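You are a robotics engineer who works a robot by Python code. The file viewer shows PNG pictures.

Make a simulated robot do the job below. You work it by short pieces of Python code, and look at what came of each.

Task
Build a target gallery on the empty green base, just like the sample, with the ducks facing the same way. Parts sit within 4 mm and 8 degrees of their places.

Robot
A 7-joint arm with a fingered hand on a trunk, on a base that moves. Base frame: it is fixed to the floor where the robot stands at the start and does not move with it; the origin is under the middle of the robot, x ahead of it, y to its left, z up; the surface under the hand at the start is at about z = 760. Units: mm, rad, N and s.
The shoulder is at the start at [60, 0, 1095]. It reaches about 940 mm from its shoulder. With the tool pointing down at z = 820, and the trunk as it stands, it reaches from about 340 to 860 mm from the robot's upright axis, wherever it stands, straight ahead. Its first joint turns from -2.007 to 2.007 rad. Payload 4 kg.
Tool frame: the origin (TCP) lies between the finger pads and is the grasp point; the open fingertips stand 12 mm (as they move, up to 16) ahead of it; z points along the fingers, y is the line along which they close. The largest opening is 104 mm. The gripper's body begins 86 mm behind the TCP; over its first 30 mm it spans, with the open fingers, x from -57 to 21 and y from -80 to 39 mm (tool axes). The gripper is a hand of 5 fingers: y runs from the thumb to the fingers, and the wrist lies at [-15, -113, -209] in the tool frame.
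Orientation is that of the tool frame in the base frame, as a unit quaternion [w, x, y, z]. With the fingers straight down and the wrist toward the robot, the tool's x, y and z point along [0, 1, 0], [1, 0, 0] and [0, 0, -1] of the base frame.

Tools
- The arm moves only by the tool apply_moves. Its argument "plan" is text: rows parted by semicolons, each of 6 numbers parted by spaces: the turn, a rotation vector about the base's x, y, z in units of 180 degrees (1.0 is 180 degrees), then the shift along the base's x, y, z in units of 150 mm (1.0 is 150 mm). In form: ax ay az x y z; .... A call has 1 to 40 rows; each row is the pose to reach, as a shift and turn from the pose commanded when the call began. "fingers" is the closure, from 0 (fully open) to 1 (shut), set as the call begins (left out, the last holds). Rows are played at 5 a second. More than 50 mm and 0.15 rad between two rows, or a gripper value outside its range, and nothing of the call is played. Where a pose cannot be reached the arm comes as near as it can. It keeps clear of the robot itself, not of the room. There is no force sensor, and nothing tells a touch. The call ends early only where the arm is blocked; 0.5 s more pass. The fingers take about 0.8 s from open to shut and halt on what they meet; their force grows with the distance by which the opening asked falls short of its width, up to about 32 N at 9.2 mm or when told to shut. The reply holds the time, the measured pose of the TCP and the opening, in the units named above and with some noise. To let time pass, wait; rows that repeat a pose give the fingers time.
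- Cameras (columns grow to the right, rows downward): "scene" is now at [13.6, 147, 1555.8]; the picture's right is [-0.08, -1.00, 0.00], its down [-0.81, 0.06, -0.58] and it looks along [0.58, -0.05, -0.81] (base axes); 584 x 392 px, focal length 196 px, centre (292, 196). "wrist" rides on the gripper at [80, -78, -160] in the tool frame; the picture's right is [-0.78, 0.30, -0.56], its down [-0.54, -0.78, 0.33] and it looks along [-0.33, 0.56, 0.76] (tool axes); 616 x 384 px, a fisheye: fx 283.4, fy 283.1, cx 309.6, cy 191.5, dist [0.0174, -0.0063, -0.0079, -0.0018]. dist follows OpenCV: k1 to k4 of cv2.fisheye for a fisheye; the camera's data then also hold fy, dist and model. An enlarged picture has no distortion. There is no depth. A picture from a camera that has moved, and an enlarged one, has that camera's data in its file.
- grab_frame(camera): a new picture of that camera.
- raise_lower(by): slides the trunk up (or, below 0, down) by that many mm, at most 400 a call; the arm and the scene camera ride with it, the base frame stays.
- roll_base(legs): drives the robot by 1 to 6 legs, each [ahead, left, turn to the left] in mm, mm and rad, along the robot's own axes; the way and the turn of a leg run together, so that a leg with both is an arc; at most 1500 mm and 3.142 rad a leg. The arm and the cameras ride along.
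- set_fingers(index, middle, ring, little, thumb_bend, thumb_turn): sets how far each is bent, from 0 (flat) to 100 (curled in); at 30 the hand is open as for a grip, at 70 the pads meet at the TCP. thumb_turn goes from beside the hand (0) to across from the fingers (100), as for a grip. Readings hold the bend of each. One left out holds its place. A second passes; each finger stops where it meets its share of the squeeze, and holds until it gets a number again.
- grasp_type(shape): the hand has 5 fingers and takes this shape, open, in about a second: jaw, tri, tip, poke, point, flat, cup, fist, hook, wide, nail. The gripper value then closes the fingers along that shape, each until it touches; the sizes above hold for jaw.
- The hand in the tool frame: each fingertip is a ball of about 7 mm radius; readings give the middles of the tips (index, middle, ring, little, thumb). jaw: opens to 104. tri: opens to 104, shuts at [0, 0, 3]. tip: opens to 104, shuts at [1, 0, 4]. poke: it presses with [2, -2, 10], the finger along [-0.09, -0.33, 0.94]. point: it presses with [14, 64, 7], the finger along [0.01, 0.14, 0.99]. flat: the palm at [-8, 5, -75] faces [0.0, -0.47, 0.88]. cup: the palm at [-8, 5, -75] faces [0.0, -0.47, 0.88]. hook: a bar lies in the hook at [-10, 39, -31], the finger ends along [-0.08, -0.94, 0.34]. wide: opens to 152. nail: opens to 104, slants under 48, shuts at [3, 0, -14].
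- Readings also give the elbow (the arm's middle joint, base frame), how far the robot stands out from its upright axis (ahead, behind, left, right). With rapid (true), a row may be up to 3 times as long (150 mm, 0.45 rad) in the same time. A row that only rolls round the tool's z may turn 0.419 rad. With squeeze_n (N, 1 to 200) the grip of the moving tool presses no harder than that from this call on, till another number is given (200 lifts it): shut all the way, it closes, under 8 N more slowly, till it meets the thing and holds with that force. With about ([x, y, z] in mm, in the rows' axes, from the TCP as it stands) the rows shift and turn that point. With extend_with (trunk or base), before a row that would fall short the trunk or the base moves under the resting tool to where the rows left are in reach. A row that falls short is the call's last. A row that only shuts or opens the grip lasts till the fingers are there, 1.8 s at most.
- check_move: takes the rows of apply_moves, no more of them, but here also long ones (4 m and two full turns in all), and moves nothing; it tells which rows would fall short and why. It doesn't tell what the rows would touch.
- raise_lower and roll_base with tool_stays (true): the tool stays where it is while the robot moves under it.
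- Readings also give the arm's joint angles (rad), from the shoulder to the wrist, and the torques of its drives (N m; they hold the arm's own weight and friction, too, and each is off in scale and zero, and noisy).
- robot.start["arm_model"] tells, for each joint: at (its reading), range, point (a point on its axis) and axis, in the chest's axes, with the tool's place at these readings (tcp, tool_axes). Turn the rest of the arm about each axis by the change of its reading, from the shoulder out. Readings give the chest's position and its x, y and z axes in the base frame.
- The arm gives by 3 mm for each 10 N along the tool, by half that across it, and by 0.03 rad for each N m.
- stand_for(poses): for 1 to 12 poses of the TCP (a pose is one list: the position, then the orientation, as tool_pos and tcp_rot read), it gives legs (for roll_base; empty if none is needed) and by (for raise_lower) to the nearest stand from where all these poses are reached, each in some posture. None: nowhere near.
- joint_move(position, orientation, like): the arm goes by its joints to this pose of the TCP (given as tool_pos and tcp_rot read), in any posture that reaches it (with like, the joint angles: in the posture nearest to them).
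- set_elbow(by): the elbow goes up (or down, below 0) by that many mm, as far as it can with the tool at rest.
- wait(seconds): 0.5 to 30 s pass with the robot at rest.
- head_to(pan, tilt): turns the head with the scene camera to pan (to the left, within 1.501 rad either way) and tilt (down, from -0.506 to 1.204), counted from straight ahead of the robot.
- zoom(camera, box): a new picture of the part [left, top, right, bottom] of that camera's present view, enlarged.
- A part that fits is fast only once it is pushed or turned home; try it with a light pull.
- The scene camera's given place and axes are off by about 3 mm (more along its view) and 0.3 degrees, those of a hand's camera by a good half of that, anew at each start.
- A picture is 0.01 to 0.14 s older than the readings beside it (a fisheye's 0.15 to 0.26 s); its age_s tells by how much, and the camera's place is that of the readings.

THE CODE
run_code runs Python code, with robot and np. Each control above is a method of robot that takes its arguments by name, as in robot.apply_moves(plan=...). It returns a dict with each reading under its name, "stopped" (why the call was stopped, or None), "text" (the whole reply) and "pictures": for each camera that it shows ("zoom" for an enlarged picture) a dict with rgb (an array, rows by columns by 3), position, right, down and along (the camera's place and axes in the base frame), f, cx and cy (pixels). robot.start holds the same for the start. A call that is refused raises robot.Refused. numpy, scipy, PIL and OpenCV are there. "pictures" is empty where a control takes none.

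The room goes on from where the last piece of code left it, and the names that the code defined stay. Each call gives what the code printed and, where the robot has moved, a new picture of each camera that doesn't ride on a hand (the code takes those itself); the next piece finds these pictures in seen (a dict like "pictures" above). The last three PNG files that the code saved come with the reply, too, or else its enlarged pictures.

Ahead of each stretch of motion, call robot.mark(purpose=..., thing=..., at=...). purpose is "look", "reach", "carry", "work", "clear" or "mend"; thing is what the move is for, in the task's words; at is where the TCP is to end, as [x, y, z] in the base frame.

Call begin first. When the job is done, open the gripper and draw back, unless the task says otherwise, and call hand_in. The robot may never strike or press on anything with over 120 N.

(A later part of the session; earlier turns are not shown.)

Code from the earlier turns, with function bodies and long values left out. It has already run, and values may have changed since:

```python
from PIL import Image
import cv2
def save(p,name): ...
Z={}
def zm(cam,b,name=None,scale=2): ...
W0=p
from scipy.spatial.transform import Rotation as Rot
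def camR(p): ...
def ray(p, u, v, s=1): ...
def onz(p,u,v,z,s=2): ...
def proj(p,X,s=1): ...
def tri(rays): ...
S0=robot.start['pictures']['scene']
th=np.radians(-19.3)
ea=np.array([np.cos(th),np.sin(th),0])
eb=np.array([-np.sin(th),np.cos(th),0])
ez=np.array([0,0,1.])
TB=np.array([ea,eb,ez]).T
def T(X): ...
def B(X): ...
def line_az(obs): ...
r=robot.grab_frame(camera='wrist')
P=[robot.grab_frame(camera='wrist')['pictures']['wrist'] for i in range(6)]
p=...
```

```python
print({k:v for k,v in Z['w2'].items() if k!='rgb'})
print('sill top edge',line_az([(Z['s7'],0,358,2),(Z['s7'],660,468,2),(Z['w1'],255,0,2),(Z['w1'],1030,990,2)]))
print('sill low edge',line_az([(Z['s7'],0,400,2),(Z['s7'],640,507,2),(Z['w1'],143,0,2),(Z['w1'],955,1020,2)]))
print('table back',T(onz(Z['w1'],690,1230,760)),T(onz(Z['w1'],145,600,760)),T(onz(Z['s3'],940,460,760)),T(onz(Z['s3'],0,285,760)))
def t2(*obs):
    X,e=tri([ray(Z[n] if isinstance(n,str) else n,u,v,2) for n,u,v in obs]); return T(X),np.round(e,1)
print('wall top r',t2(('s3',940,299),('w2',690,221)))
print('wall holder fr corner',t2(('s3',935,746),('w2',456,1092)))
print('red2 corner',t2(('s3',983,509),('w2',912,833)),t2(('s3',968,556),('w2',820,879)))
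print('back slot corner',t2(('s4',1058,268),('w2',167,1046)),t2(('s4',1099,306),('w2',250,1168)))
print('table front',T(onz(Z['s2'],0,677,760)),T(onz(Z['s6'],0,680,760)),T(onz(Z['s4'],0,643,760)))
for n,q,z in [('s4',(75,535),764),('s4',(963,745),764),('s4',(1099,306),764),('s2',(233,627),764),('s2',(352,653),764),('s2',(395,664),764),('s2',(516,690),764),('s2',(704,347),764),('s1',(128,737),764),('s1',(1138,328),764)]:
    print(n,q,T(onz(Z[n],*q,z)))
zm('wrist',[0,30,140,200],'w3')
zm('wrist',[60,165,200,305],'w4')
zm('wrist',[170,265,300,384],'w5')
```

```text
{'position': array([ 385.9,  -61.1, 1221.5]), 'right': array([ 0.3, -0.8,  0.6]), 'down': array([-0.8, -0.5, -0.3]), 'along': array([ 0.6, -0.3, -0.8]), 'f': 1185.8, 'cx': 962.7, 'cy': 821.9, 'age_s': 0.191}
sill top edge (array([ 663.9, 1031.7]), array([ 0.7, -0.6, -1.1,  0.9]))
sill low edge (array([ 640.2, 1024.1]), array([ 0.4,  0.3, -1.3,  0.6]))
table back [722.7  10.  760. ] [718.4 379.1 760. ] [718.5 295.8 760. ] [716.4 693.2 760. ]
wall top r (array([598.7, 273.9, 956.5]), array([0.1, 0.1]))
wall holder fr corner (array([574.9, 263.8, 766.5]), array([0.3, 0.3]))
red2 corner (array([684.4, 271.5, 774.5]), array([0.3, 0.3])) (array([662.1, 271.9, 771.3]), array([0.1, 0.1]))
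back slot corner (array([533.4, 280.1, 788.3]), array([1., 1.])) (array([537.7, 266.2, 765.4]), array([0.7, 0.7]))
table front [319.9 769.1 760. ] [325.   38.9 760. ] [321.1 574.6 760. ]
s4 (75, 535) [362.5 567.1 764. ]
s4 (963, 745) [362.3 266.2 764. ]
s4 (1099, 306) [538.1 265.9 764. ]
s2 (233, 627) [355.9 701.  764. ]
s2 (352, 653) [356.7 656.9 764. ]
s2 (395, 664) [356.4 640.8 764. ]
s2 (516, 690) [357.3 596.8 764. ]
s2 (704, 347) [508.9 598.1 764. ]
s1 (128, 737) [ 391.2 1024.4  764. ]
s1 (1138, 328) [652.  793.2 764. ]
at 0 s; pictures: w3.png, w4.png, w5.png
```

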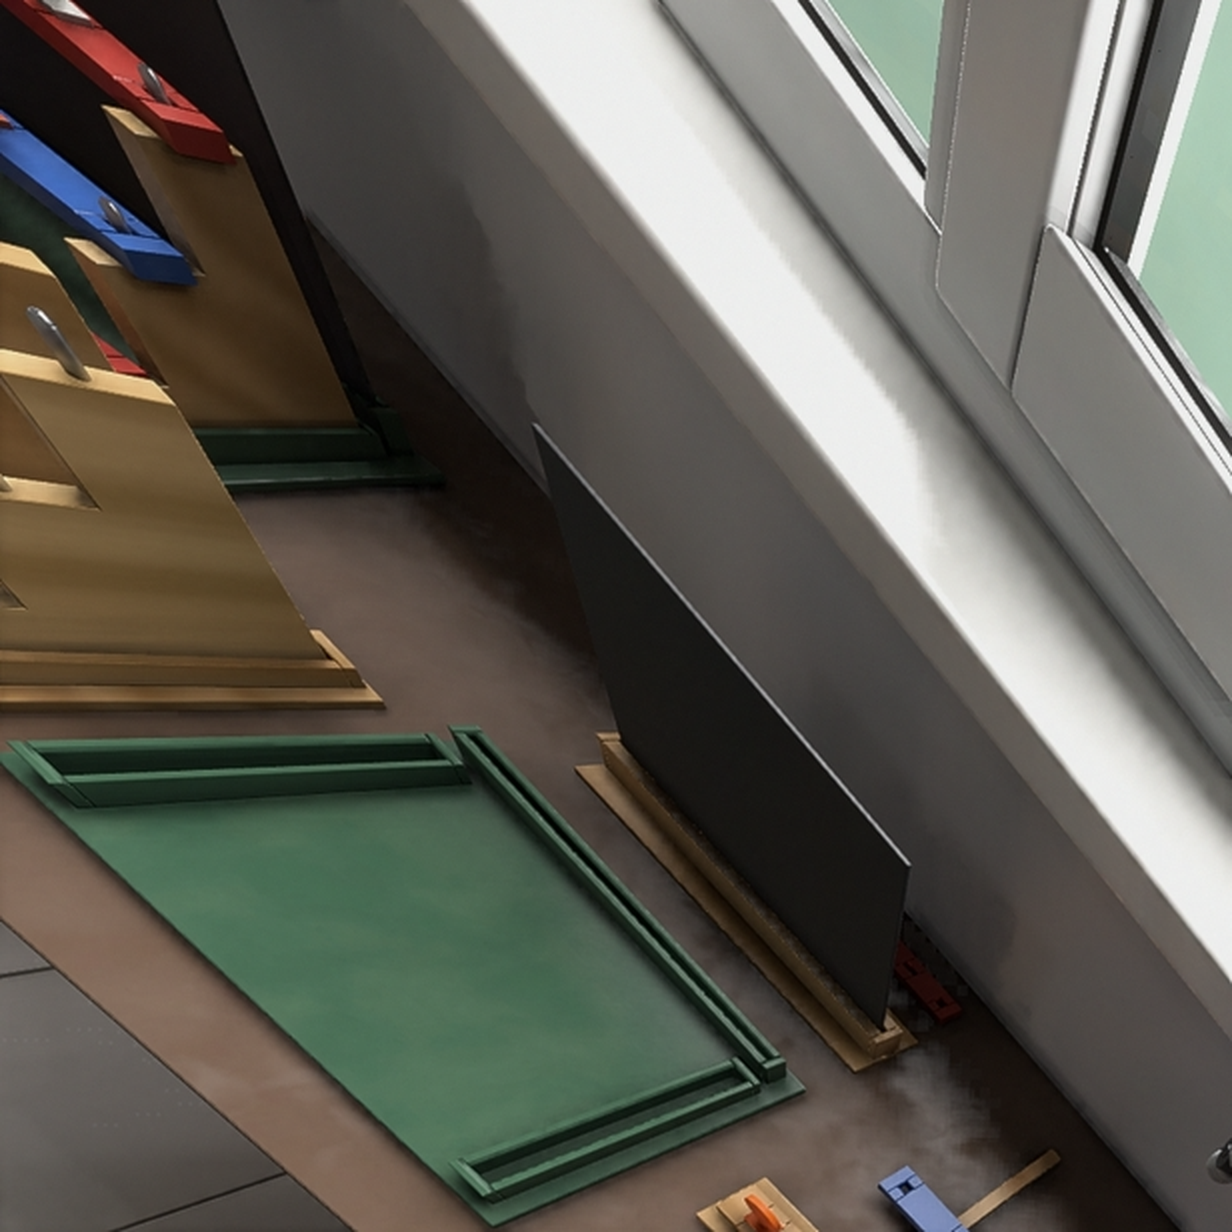

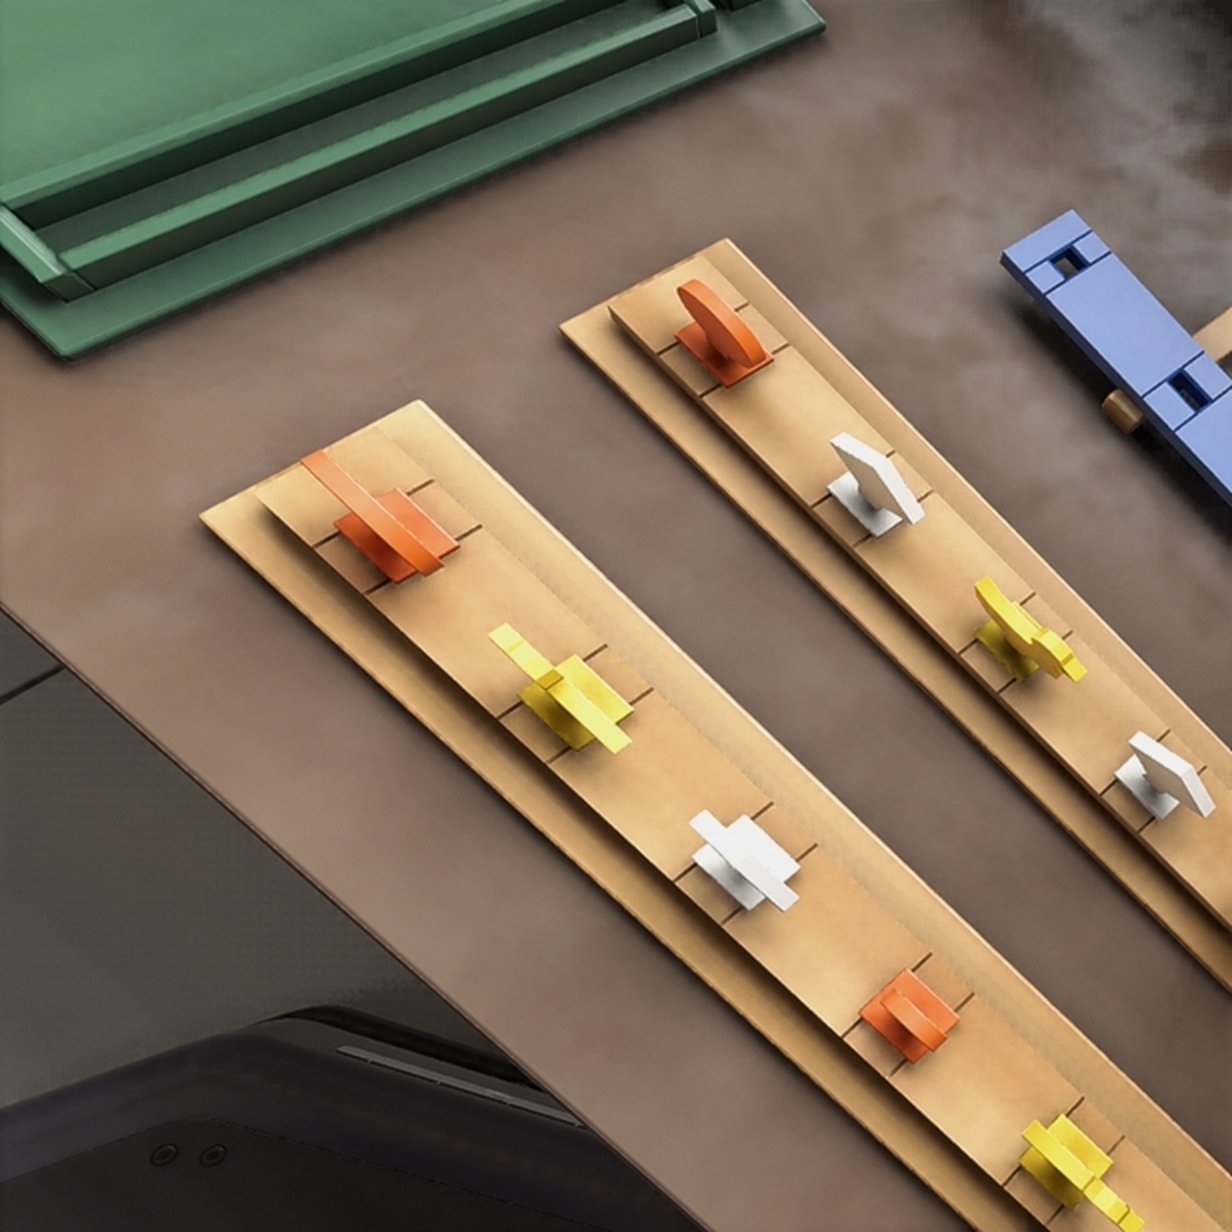

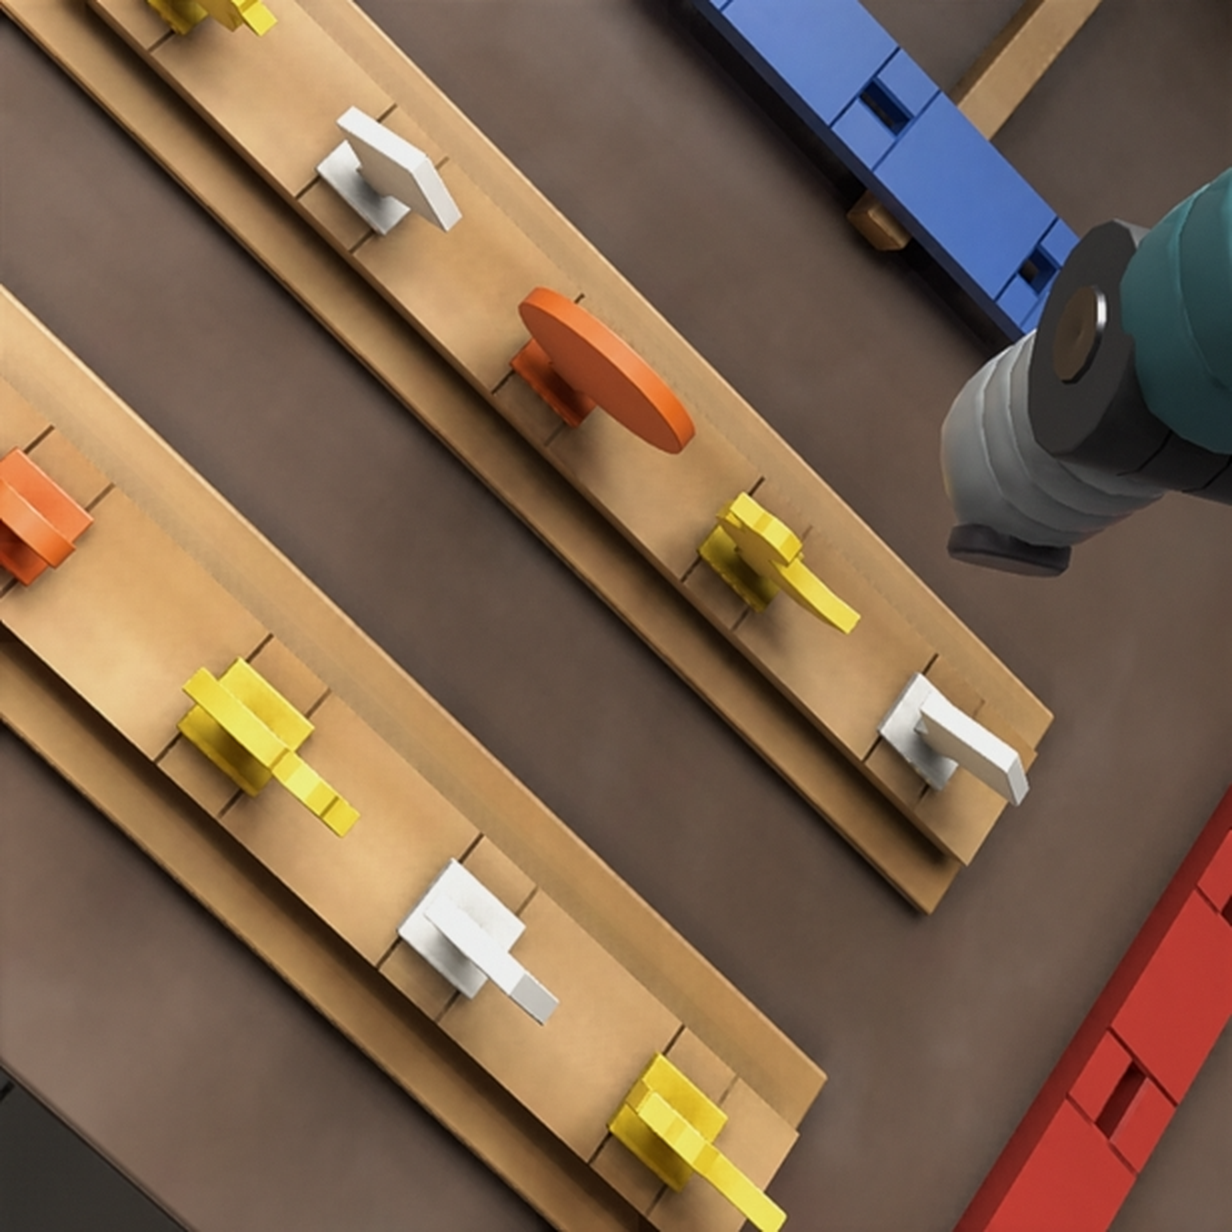

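```python
def Rtool(yaw=0,tilt=0,roll=0):
    # yaw about z (deg) from the standard (tool y along +a); tilt>0: wrist moves toward tool +y ; roll about tool y
    R0=np.array([eb,ea,-ez]).T
    return Rot.from_euler('z',yaw,degrees=True).as_matrix()@R0@Rot.from_euler('x',tilt,degrees=True).as_matrix()@Rot.from_euler('y',roll,degrees=True).as_matrix()
def quat(R):
    q=Rot.from_matrix(R).as_quat(); return [float(q[3]),float(q[0]),float(q[1]),float(q[2])]
def q2R(q): return Rot.from_quat([q[1],q[2],q[3],q[0]]).as_matrix()
print(T(Rtool(0,15)@np.array([-15,-113,-209])))
def pose(abz,R): return [float(v) for v in B(abz)]+quat(R)
poses={'sideL':pose([478,679,880],Rtool(90)),'sideLup':pose([478,679,930],Rtool(90)),'sideR':pose([478,290,880],Rtool(90)),
'wall':pose([600,410,985],Rtool()),'rear':pose([673,414,772],Rtool(0,8)),'rearup':pose([660,414,990],Rtool(0,8)),
'red':pose([524,-232,772],Rtool(-90)),'red+':pose([524,-232,772],Rtool(90)),'duck':pose([380,-140,800],Rtool()),'duckrev':pose([380,-40,800],Rtool(180)),'duckrev2':pose([455,90,800],Rtool(180)),'duckp':pose([393,500,830],Rtool())}
for k,v in poses.items():
    r=robot.stand_for(poses=[v]); print(k,r['text'])
r=robot.stand_for(poses=list(poses.values())); print(r)
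```

```text
[-55.1 -15.  231.1]
sideL legs: [[150.0, 75.0, 0.0]]
by: 0.0
sideLup legs: [[150.0, 75.0, 0.0]]
by: 0.0
sideR legs: []
by: 0.0
wall legs: [[0.0, 75.0, 0.0]]
by: 0.0
rear legs: [[150.0, 0.0, 0.0]]
by: 0.0
rearup legs: [[75.0, 75.0, 0.0]]
by: 0.0
red legs: []
by: 0.0
red+ legs: [[0.0, -75.0, 0.0]]
by: 0.0
duck legs: []
by: 0.0
duckrev legs: []
by: 0.0
duckrev2 legs: []
by: 0.0
duckp legs: []
by: 0.0
{'stopped': None, 'text': 'legs: [[225.0, 0.0, 0.0]]\nby: 0.0', 'legs': [[225.0, 0.0, 0.0]], 'by': 0.0, 'pictures': {}}
at 0 s; pictures: scene
```

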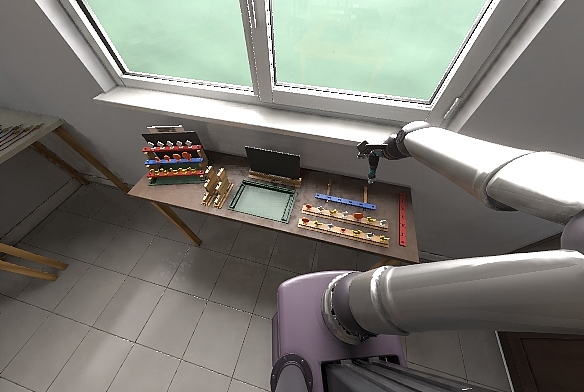

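```python
AM=robot.start['arm_model']
def fk(q,chest=np.array([1.3,-.2,1094.7]),Rc=np.eye(3)):
    R=np.eye(3);t=np.zeros(3);pts=[]
    for i in range(7):
        p=np.array(AM['point'][i]);a=np.array(AM['axis'][i]);a=a/np.linalg.norm(a)
        pts.append(R@p+t)
        Ri=Rot.from_rotvec(a*(q[i]-AM['at'][i])).as_matrix()
        t=R@(p-Ri@p)+t;R=R@Ri
    return chest+Rc@(R@np.array(AM['tcp'])+t),Rc@R@np.array(AM['tool_axes']).T,[chest+Rc@p for p in pts]
st=robot.start
cmdP=np.array(st['tool_pos']);cmdR=q2R(st['tcp_rot'])
def rowtxt(P,R,P0,R0):
    rv=Rot.from_matrix(R@R0.T).as_rotvec()/np.pi
    return ' '.join('%.6f'%v for v in list(rv)+list((P-P0)/150))
def chk(seq,stand=None):
    rows=[]
    for abz,R in seq:
        P=B(abz)
        if stand is not None:
            Rz=Rot.from_euler('z',th+np.radians(stand[2])).as_matrix()
            P=Rz.T@(P-B([stand[0],stand[1],0]));R=Rz.T@R
        rows.append(rowtxt(P,R,cmdP,cmdR))
    return robot.check_move(plan='; '.join(rows))
stand=(-30,220,0)
tests={'sides':[([450,450,1050],Rtool(60)),([478,679,950],Rtool(90)),([478,679,880],Rtool(90)),([478,679,940],Rtool(90)),([478,290,940],Rtool(90)),([478,290,880],Rtool(90))],
'wall':[([600,410,985],Rtool()),([600,410,940],Rtool()),([673,414,990],Rtool(0,8)),([673,414,772],Rtool(0,8))],
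'red':[([524,-232,850],Rtool(-90)),([524,-232,772],Rtool(-90)),([524,-232,900],Rtool(-90)),([483,417,930],Rtool())],
'ducks':[([380,-140,800],Rtool()),([380,200,800],Rtool()),([393,500,830],Rtool())],
'rev-':[([380,-40,900],Rtool(-90)),([380,-40,850],Rtool(-180)),([380,-40,800],Rtool(-180)),([455,90,800],Rtool(-180))],
'rev+':[([380,-40,900],Rtool(90)),([380,-40,850],Rtool(180)),([380,-40,800],Rtool(180)),([455,90,800],Rtool(180))]}
for k,s in tests.items():
    r=chk(s,stand);print(k,r['text'])
print(r.keys())
```

```text
sides every row is in reach
fingertips at the last pose, as now bent (base frame): [[502.0, 129.0, 877.0], [519.0, 130.0, 876.0], [536.0, 130.0, 880.0], [551.0, 128.0, 899.0], [507.0, 12.0, 878.0]]
wall every row is in reach
fingertips at the last pose, as now bent (base frame): [[759.0, 201.0, 761.0], [760.0, 184.0, 760.0], [761.0, 167.0, 764.0], [761.0, 152.0, 783.0], [644.0, 195.0, 778.0]]
red every row is in reach
fingertips at the last pose, as now bent (base frame): [[570.0, 204.0, 927.0], [571.0, 187.0, 926.0], [571.0, 170.0, 930.0], [569.0, 155.0, 949.0], [453.0, 198.0, 928.0]]
ducks every row is in reach
fingertips at the last pose, as now bent (base frame): [[480.0, 287.0, 827.0], [481.0, 270.0, 826.0], [481.0, 253.0, 830.0], [479.0, 238.0, 849.0], [363.0, 281.0, 828.0]]
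rev- every row is in reach
fingertips at the last pose, as now bent (base frame): [[426.0, -135.0, 797.0], [425.0, -118.0, 796.0], [425.0, -101.0, 800.0], [427.0, -86.0, 819.0], [543.0, -129.0, 798.0]]
rev+ every row is in reach
fingertips at the last pose, as now bent (base frame): [[426.0, -135.0, 797.0], [425.0, -118.0, 796.0], [425.0, -101.0, 800.0], [427.0, -86.0, 819.0], [543.0, -129.0, 798.0]]
dict_keys(['stopped', 'text', 'every row is in reach', 'fingertips at the last pose, as now bent (base frame)', 'pictures'])
at 0 s; pictures: scene
```

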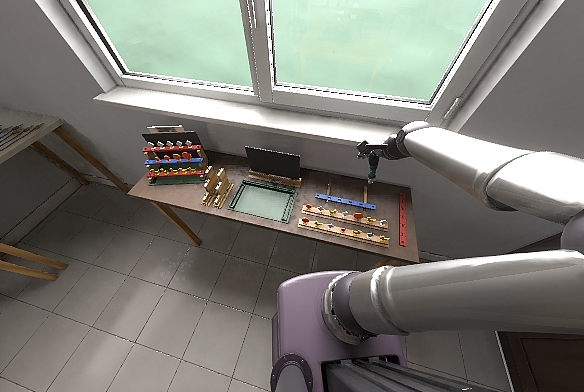

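```python
def zbox(cam,pc,X,half):
    # zoom about world point X (table coords); half = half box in px of the present view
    u,v=proj(pc,B(X))[0]
    if cam=='scene': w,h=584,392;hx,hy=half,half*392/584
    else: w,h=616,384;hx=hy=half
    b=[max(0,u-hx),max(0,v-hy),min(w,u+hx),min(h,v+hy)]
    return b
for n,X in dict(A_bl=[450,540,775],A_br=[450,290,775],A_blue=[534,175,785],A_blue2=[534,-110,785],A_r1=[420,200,785],A_r2=[420,80,785],A_r3=[420,-40,785],A_r4=[420,-150,785],A_red=[450,-232,772],A_side=[450,640,830]).items():
    try: Z[n]=zm('wrist',zbox('wrist',W0,X,45))
    except Exception as e: print(n,e)
d=B([-30,220,0])[:2]-np.array([-1.1,-.5]);ph=th+0.002
V=np.array([[np.sin(ph),-(1-np.cos(ph))],[1-np.cos(ph),np.sin(ph)]])/ph
leg=np.linalg.solve(V,d);print(leg)
robot.mark(purpose='reach',thing='stepped side',at=[float(v) for v in B([478,619,880])])
r=robot.roll_base(legs=[[float(leg[0]),float(leg[1]),float(ph)]])
print(r['text']);last=r
```

```text
[  8.6 223.6]
t: 2.1
tool_pos: [436.8, -60.6, 1061.8]
tcp_rot: [-0.001, 0.814, 0.581, 0.0]
grip_width: 103.6
shape: jaw
bend: [30.0, 30.0, 30.0, 30.0, 30.0, 97.0]
fingertips: [[5.7, 57.5, 2.8], [-10.5, 58.8, 4.7], [-28.5, 59.0, -0.6], [-43.4, 57.2, -18.4], [0.4, -59.3, 2.3]]
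joint angles: [1.773, 0.349, 1.48, 2.021, -0.23, 0.482, -0.239]
joint torques: [0.06, -6.24, 2.03, -7.12, 0.11, -0.82, 0.03]
elbow: [41.6, 99.5, 1422.6]
trunk travel left (down, up): [-675.0, 315.0]
robot x, y, heading: [47.4, 222.8, -0.333]
stands out: [539.0, 276.0, 276.0, 276.0]
chest position: [47.1, 223.9, 1094.3]
chest axes: [[0.9451, -0.3268, -0.0006], [0.3268, 0.9451, -0.0001], [0.0006, -0.0001, 1.0]]
head pan, tilt: [-0.08, 0.948]
at 2 s; pictures: scene, 053_zoom.png, 054_zoom.png, 055_zoom.png
```

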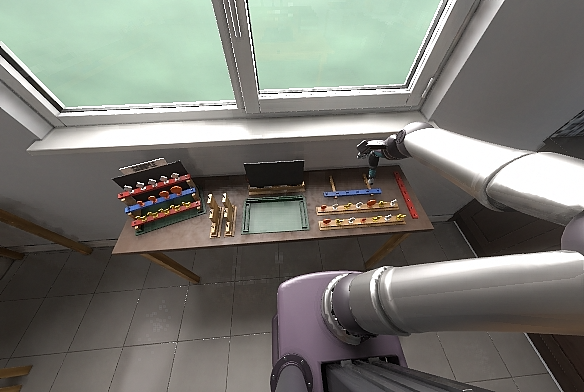

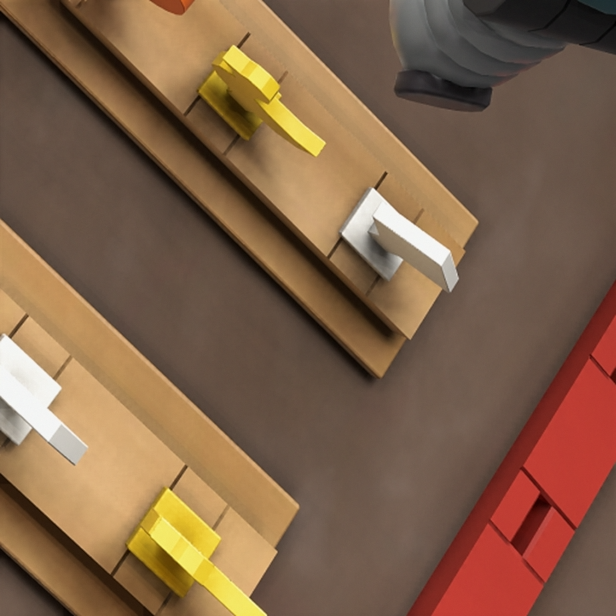

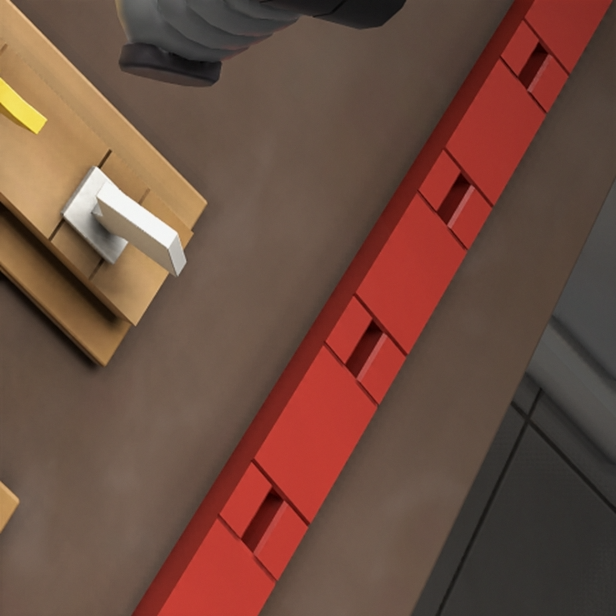

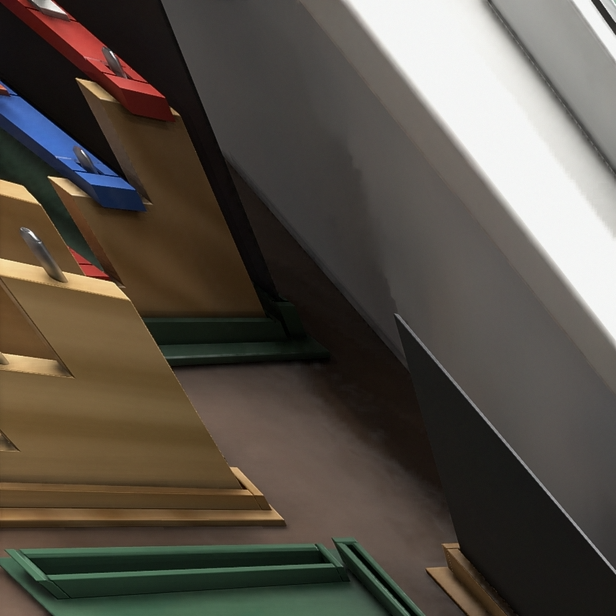

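```python
S1=seen['scene']
zm('scene',[190,185,265,242],'t1')
zm('scene',[235,185,320,242],'t2')
zm('scene',[108,152,212,240],'t3')
print({k:v for k,v in Z['t1'].items() if k!='rgb'})
```

```text
{'position': array([ 107.1,  357.3, 1555.7]), 'right': array([-0.4, -0.9,  0. ]), 'down': array([-0.7,  0.3, -0.6]), 'along': array([ 0.5, -0.2, -0.8]), 'f': 1349.6, 'cx': 735.6, 'cy': 75.6, 'age_s': 0.045}
at 2 s; pictures: t1.png, t2.png, t3.png
```

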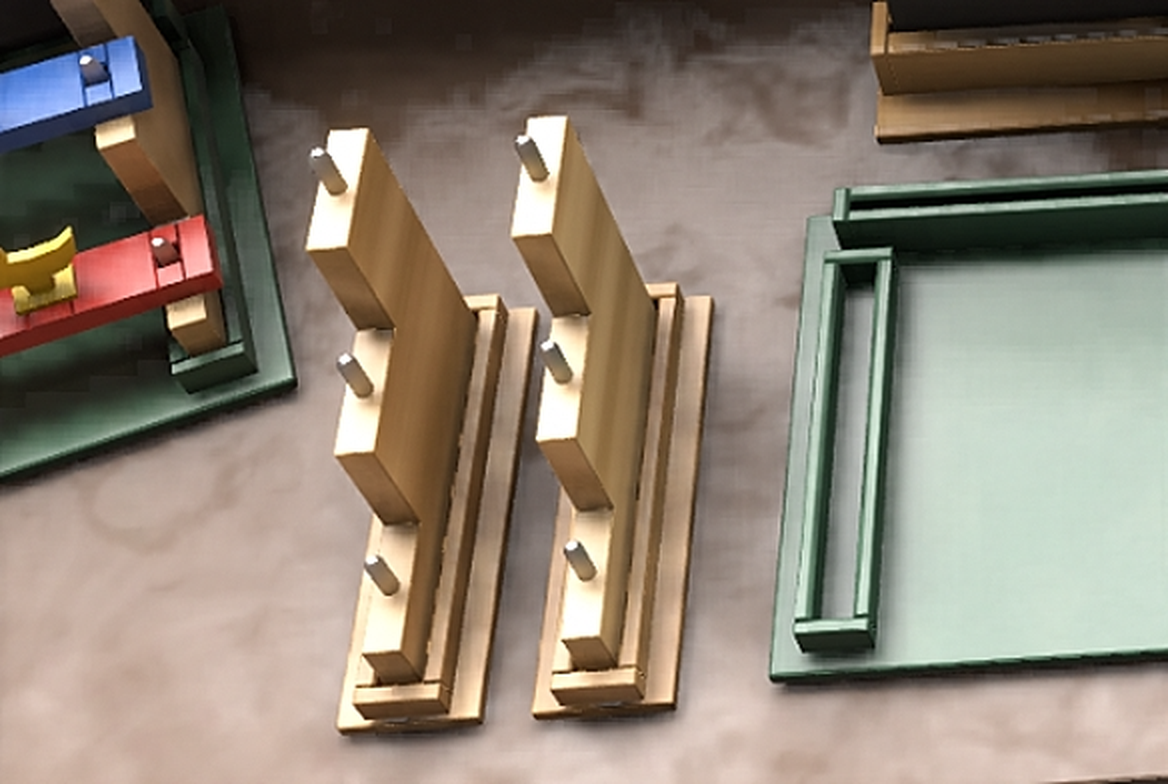

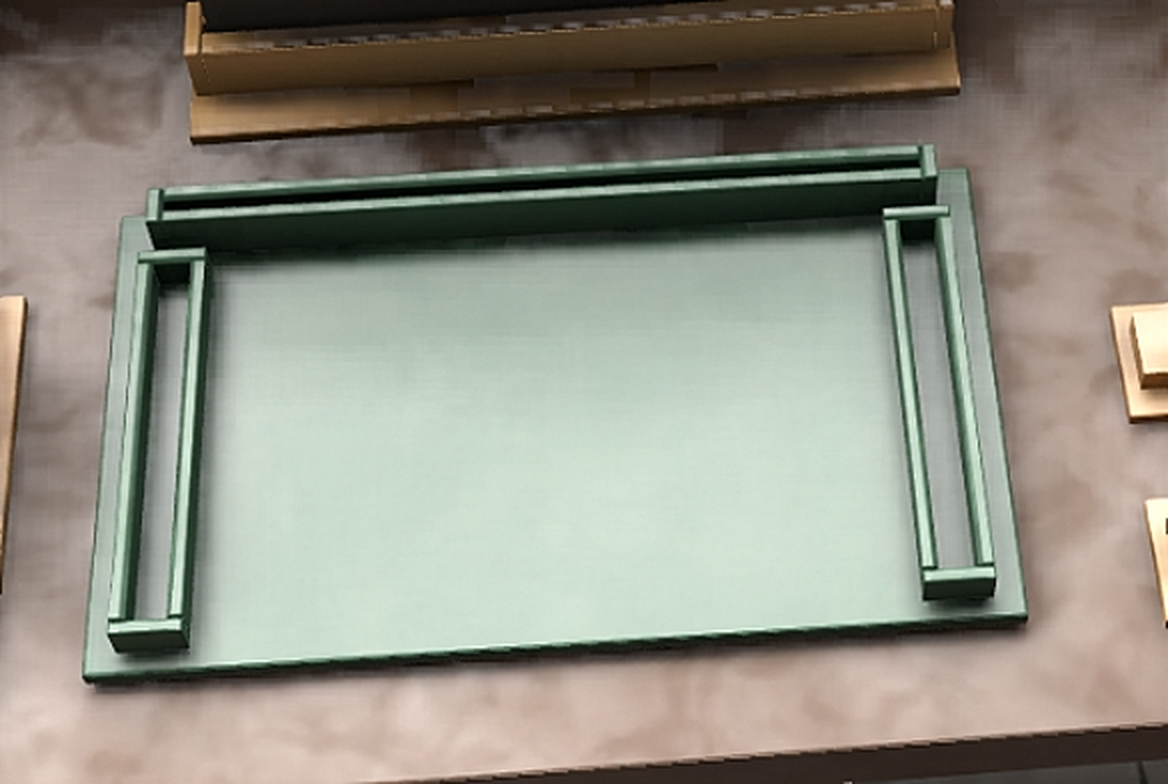

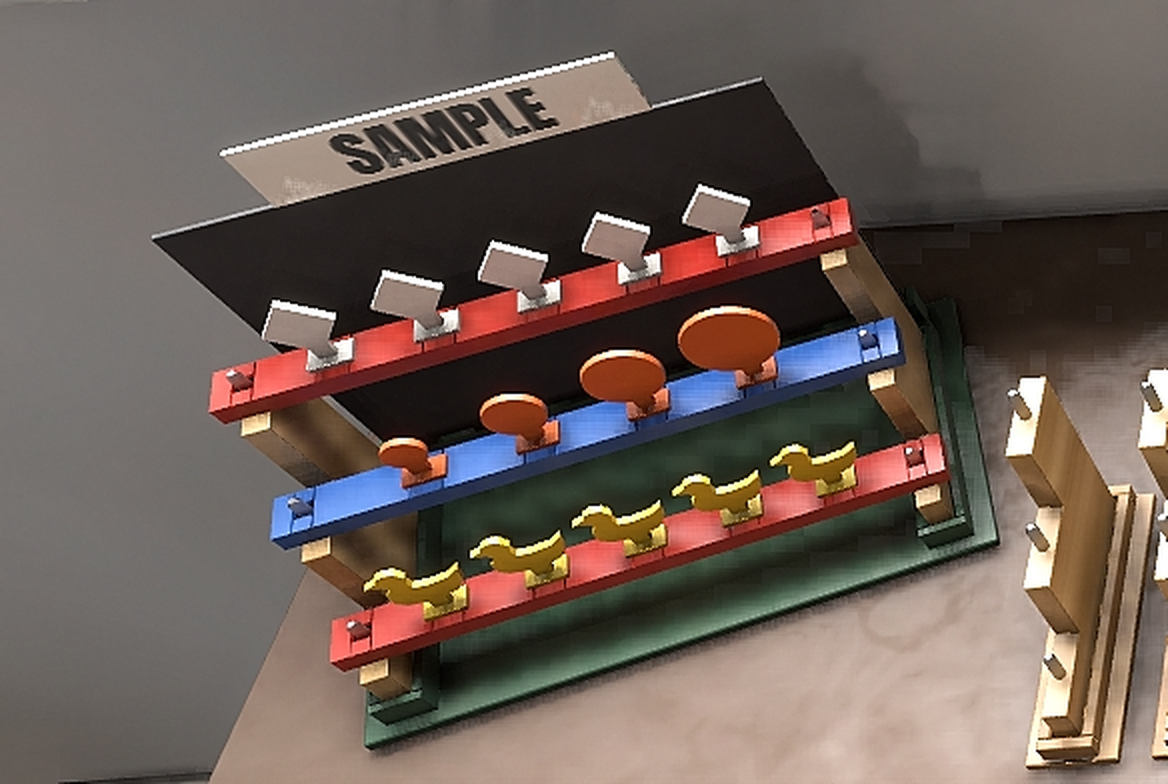

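```python
for nm,a_,b_ in [('R top back r',(556,126),(567,116)),('R top back l',(523,120),(528,118)),('R top front r',(497,225),(552,234)),('R top front l',(461,218),(512,236)),
 ('R mid front r',(477,419),(577,438)),('R mid front l',(442,411),(537,441)),('R low front r',(457,608),(601,637)),('R low front l',(423,600),(562,639)),('R mid back r',(532,317),(589,315)),('R low back r',(514,498),(612,509)),
 ('L top back r',(387,94),(368,128)),('L top front r',(324,190),(347,247)),('L top front l',(290,183),(306,249)),('L mid front r',(308,382),(374,452)),('L low front r',(290,569),(403,652))]:
    print(nm,t2(('s2',*a_),('t1',*b_)))
for nm,a_,b_ in [('base fl',(75,535),(84,676)),('base fr',(963,745),(1027,615)),('base br',(1099,306),(967,169)),('slot Lfl',(101,495),(109,634)),('slot Rfr',(938,693),(995,577))]:
    print(nm,t2(('s4',*a_),('t2',*b_)))
W1=robot.grab_frame(camera='wrist')['pictures']['wrist']
print(T(W1['position']))
zm('scene',[15,110,85,165],'t4')
for n,X,h in [('B_br',[450,290,775],55),('B_bl',[450,540,775],50)]:
    zm('wrist',zbox('wrist',W1,X,h),n)
```

```text
R top back r (array([496.4, 612.8, 887.3]), array([0.8, 0.8]))
R top back l (array([496.6, 624.8, 886.9]), array([0.7, 0.7]))
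R top front r (array([453.3, 612.5, 886. ]), array([0.8, 0.8]))
R top front l (array([451.8, 623.5, 888.1]), array([0.6, 0.6]))
R mid front r (array([409. , 612. , 840.8]), array([0.8, 0.8]))
R mid front l (array([408.1, 623.4, 842.3]), array([0.8, 0.8]))
R low front r (array([364.5, 611.5, 795.9]), array([0.7, 0.7]))
R low front l (array([364. , 622.9, 797.2]), array([0.6, 0.6]))
R mid back r (array([450.8, 612.4, 843.9]), array([0.4, 0.4]))
R low back r (array([407.8, 612.2, 798.5]), array([1.1, 1.1]))
L top back r (array([495.4, 672.8, 887.9]), array([0.5, 0.5]))
L top front r (array([452.2, 672.3, 887.2]), array([0.6, 0.6]))
L top front l (array([452. , 684.2, 887.5]), array([0.5, 0.5]))
L mid front r (array([409.4, 673. , 839.9]), array([0.8, 0.8]))
L low front r (array([363.3, 670.6, 797.9]), array([1., 1.]))
base fl (array([360.7, 565.4, 767.2]), array([0.2, 0.2]))
base fr (array([359.7, 265.7, 767.5]), array([0.8, 0.8]))
base br (array([533.5, 265. , 769.5]), array([0.5, 0.5]))
slot Lfl (array([366.8, 554.4, 785. ]), array([1.1, 1.1]))
slot Rfr (array([367.9, 275.8, 780.7]), array([1.3, 1.3]))
[ 356.   165.2 1220.7]
at 2 s; pictures: t4.png, B_br.png, B_bl.png
```

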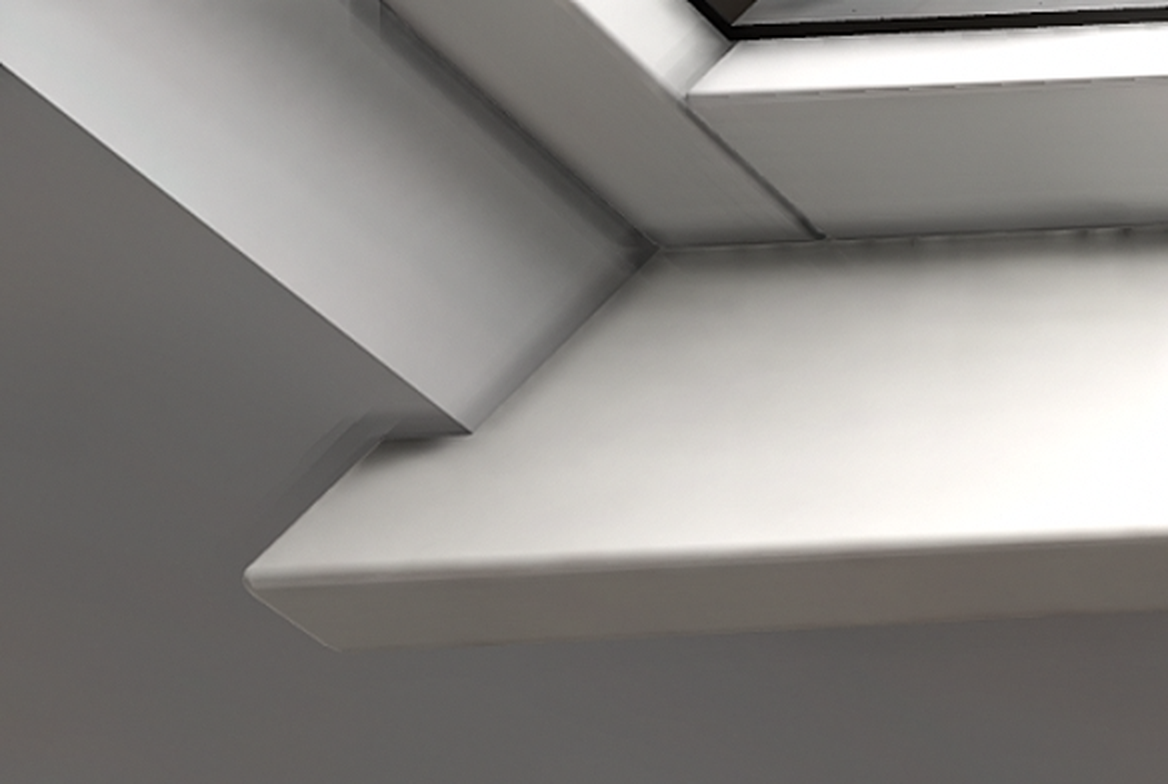

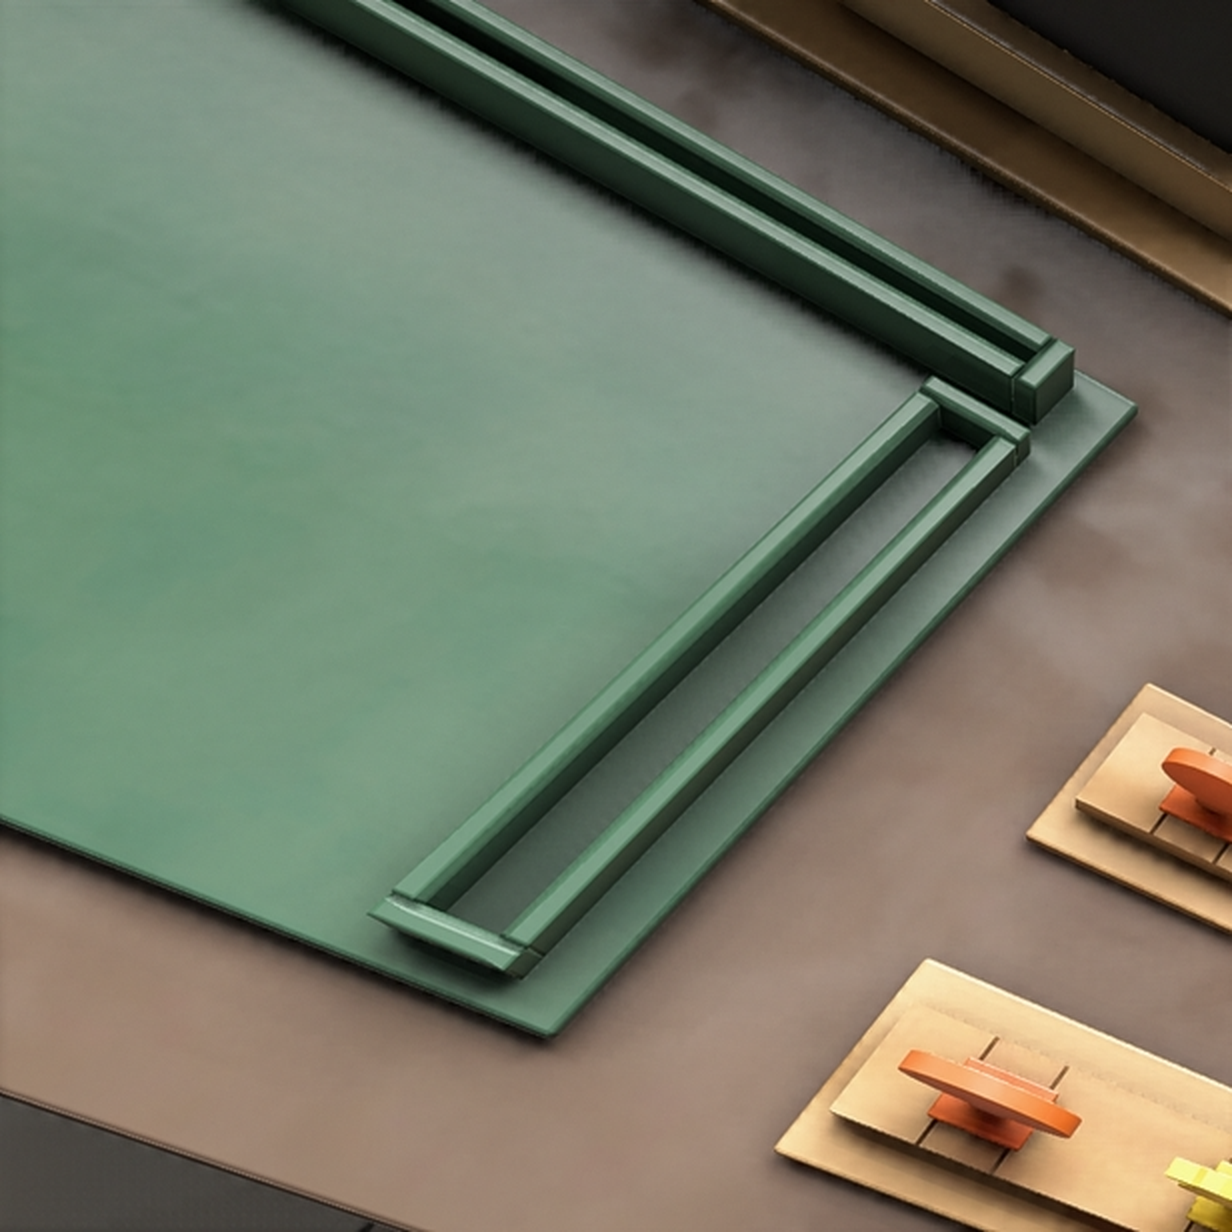

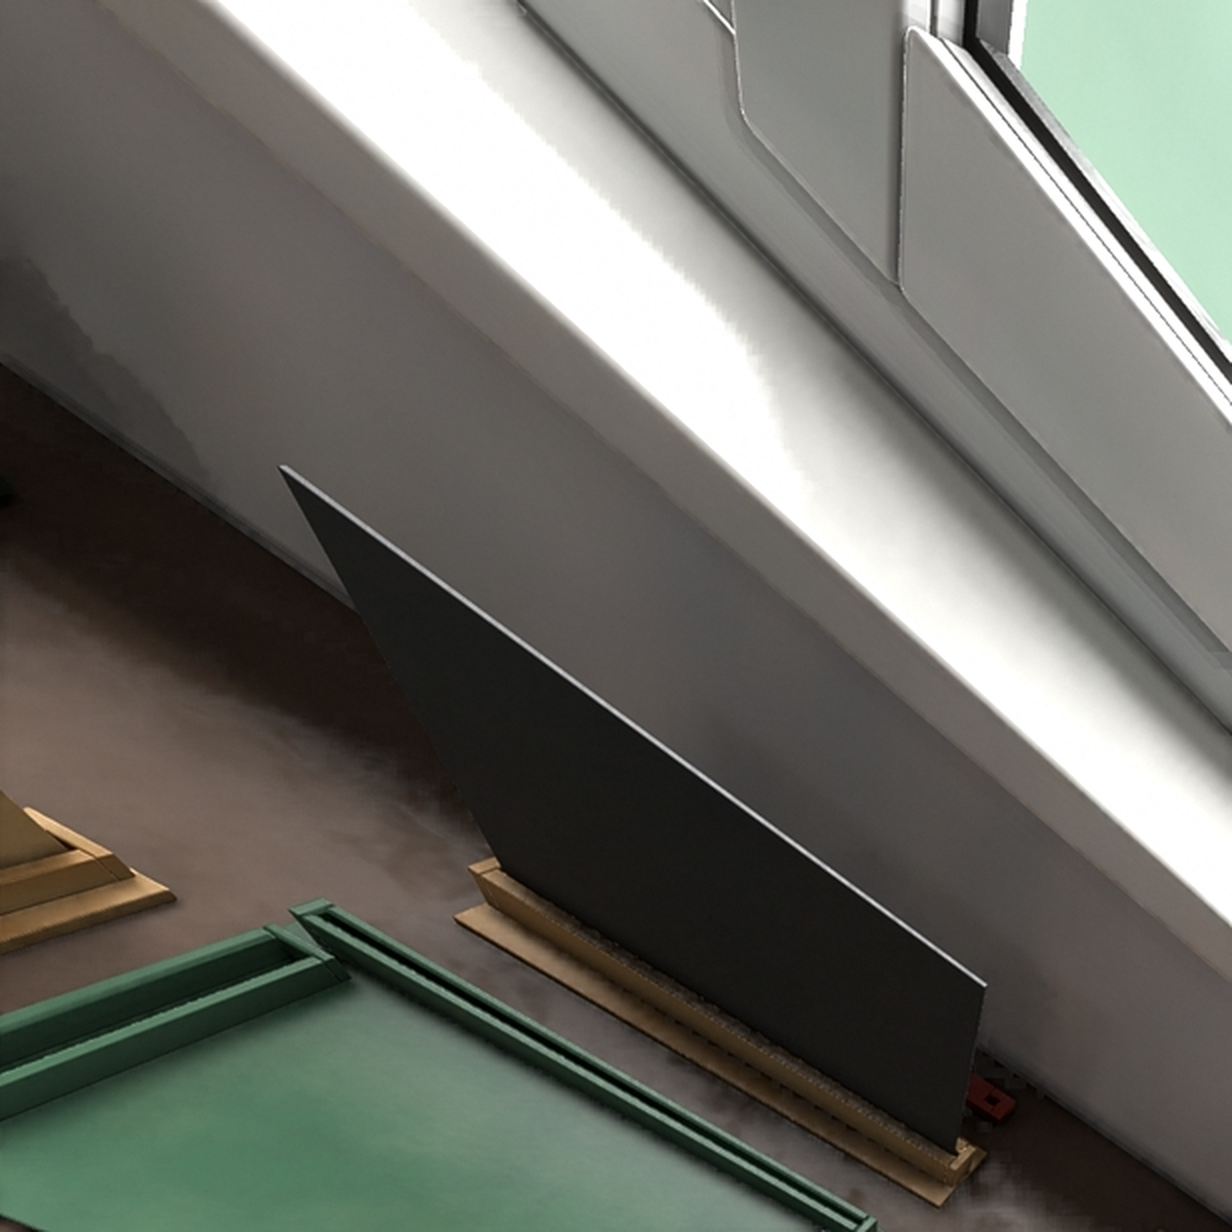

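```python
print('sill corner',tri([ray(S0,93.5,98.5,1),ray(Z['t4'],246,576,2)]), T(tri([ray(S0,93.5,98.5,1),ray(Z['t4'],246,576,2)])[0]))
print('sash corner',t2(('w3',1011,400),('B_bl',902,290)), t2(('w3',1050,227),('B_bl',910,28)))
from scipy.spatial.transform import Slerp
cmdP=np.array(last['tool_pos']);cmdR=q2R(last['tcp_rot'])
LOG=[]
def meas(r=None):
    r=r or last
    return T(r['tool_pos']),q2R(r['tcp_rot'])
def rerr(R,Rref): return T(Rot.from_matrix(R@Rref.T).as_rotvec(degrees=True))
def status(r,full=False):
    P,R=meas(r)
    print('t',r['t'],'pos',P,'off',T(np.array(r['tool_pos'])-cmdP),'rot off',np.round(rerr(R,cmdR),2).tolist(),'w',r['grip_width'],'stopped',r['stopped'])
    if full: print(' tips',r['fingertips'],'bend',r['bend'],'\n q',r['joint angles'],'tq',r['joint torques'],'elbow',T(r['elbow']))
def path(wps,v=42,w=0.125,rad=25,ease=True):
    # wps: list of (abz,R); returns list of (P,R) in base, corners rounded, eased at both ends
    Ps=[cmdP]+[B(p) for p,_ in wps];Rs=[cmdR]+[R for _,R in wps]
    L=[max(np.linalg.norm(Ps[i+1]-Ps[i])/v,Rot.from_matrix(Rs[i+1]@Rs[i].T).magnitude()/w,1e-4) for i in range(len(wps))]
    S=np.r_[0,np.cumsum(L)];sl=Slerp(S,Rot.from_matrix(np.array(Rs)));Ps=np.array(Ps)
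    def at(s): return np.array([np.interp(s,S,Ps[:,k]) for k in range(3)])
    def pos(s):
        for i in range(1,len(S)-1):
            h=min(rad/v,L[i-1]/2,L[i]/2)
            if abs(s-S[i])<h:
                t=(s-S[i]+h)/(2*h);return (1-t)**2*at(S[i]-h)+2*t*(1-t)*Ps[i]+t*t*at(S[i]+h)
        return at(s)
    tot=S[-1]
    if ease:
        n=max(2,int(np.ceil(tot+1.6)))
        wt=np.array([min(1,0.4*(i+1),0.3*(n-i)) for i in range(n)])
        while wt.sum()<tot: n+=1;wt=np.array([min(1,0.4*(i+1),0.3*(n-i)) for i in range(n)])
    else: n=max(1,int(np.ceil(tot)));wt=np.ones(n)
    ss=np.cumsum(wt)/wt.sum()*tot;ss[-1]=tot
    return [(pos(s),sl(min(s,tot)).as_matrix()) for s in ss]
def play(rows,fingers=None,squeeze=None,full=False,check=True):
    global cmdP,cmdR,last
    plan='; '.join(rowtxt(P,R,cmdP,cmdR) for P,R in rows)
    if check:
        c=robot.check_move(plan=plan)
        if 'every row is in reach' not in c['text']: print(c['text']);raise RuntimeError('not in reach')
    kw={}
    if fingers is not None: kw['fingers']=float(fingers)
    if squeeze is not None: kw['squeeze_n']=float(squeeze)
    r=robot.apply_moves(plan=plan,**kw);last=r
    cmdP,cmdR=rows[-1]
    LOG.append((cmdP,cmdR,{k:v for k,v in r.items() if k!='pictures'}))
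    status(r,full)
    if r['stopped']:
        print(r['text']);cmdP=np.array(r['tool_pos']);cmdR=q2R(r['tcp_rot']);raise RuntimeError('stopped')
    return r
def go(wps,fingers=None,squeeze=None,full=False,**k): return play(path(wps,**k),fingers,squeeze,full)
def mark(purpose,thing,abz): robot.mark(purpose=purpose,thing=thing,at=[float(v) for v in B(abz)])
def fw(w): return 1-w/104
mark('reach','stepped side',[466,618,875])
r=robot.grasp_type(shape='tri');last=r;status(r,True)
r=go([([466,618,950],Rtool(90))],fingers=fw(40),full=True)
print(r['pictures'].keys(),r['text'])
```

```text
sill corner (array([1083.3, 1083.6, 1028.4]), [np.float64(1.728212021595588), np.float64(1.7282120215953392)]) [ 664.3 1380.7 1028.4]
sash corner (array([ 784.6,  445.6, 1069.7]), array([0.6, 0.6])) (array([ 790.3,  449.5, 1127.6]), array([0.7, 0.7]))
t 3.0 pos [ 432.2   87.2 1061.8] off [-0.1  0.1  0. ] rot off [0.0, 0.0, 0.0] w 102.0 stopped None
 tips [[8.6, 57.6, 2.4], [-9.0, 58.3, 4.5], [-24.5, -7.2, -50.6], [-36.1, -8.7, -54.9], [0.4, -59.3, 2.3]] bend [31.0, 30.0, 92.0, 92.0, 30.0, 97.0] 
 q [1.773, 0.349, 1.48, 2.021, -0.23, 0.482, -0.239] tq [-0.02, -6.24, 2.07, -7.29, 0.07, -0.8, 0.06] elbow [   6.4  107.7 1422.6]
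t 7.3 pos [464.7 616.  952.3] off [-1.3 -2.   2.3] rot off [-0.21, -0.15, -0.04] w 40.0 stopped None
 tips [[7.5, 27.0, 4.6], [-9.2, 26.3, 4.4], [-23.7, -7.1, -56.1], [-36.2, -8.3, -61.6], [-0.2, -27.7, 3.4]] bend [55.0, 55.0, 95.0, 96.0, 55.0, 100.0] 
 q [0.096, 1.061, 1.143, 1.426, -0.588, 0.719, -0.663] tq [0.44, -19.27, 6.65, -4.3, 0.42, -0.7, 0.09] elbow [ 336.4  196.5 1266.1]
dict_keys([]) t: 7.3
tool_pos: [642.2, 427.8, 952.3]
tcp_rot: [0.001, 0.168, 0.986, -0.002]
grip_width: 40.0
shape: tri
bend: [55.0, 55.0, 95.0, 96.0, 55.0, 100.0]
fingertips: [[7.5, 27.0, 4.6], [-9.2, 26.3, 4.4], [-23.7, -7.1, -56.1], [-36.2, -8.3, -61.6], [-0.2, -27.7, 3.4]]
joint angles: [0.096, 1.061, 1.143, 1.426, -0.588, 0.719, -0.663]
joint torques: [0.44, -19.27, 6.65, -4.3, 0.42, -0.7, 0.09]
elbow: [382.5, 74.3, 1266.1]
joints allow a turn about the tool's z of: [3.491, -1.571]
trunk travel left (down, up): [-675.0, 315.0]
robot x, y, heading: [47.5, 223.1, -0.333]
stands out: [568.0, 276.0, 451.0, 276.0]
chest position: [48.3, 223.4, 1095.2]
chest axes: [[0.9451, -0.3268, -0.0018], [0.3268, 0.9451, -0.0012], [0.0021, 0.0005, 1.0]]
head pan, tilt: [-0.08, 0.948]
at 7 s; pictures: scene
```

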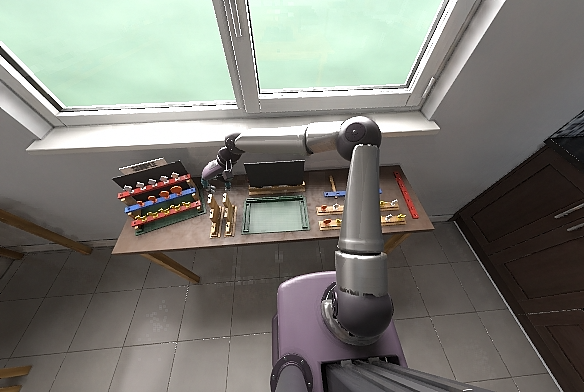

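```python
def wpic(name=None):
    p=robot.grab_frame(camera='wrist')['pictures']['wrist']
    p['tcp']=meas()
    if name: Image.fromarray(p['rgb']).resize((1232,768),Image.LANCZOS).save(name+'.png');Z[name]=p
    return p
W=wpic('wf')
zm('wrist',zbox('wrist',W,[440,618,850],95),'C_side')
S=seen['scene']
zm('scene',zbox('scene',S,[466,600,980],45),'C_sc')
```

```text
at 7 s; pictures: wf.png, C_side.png, C_sc.png
```

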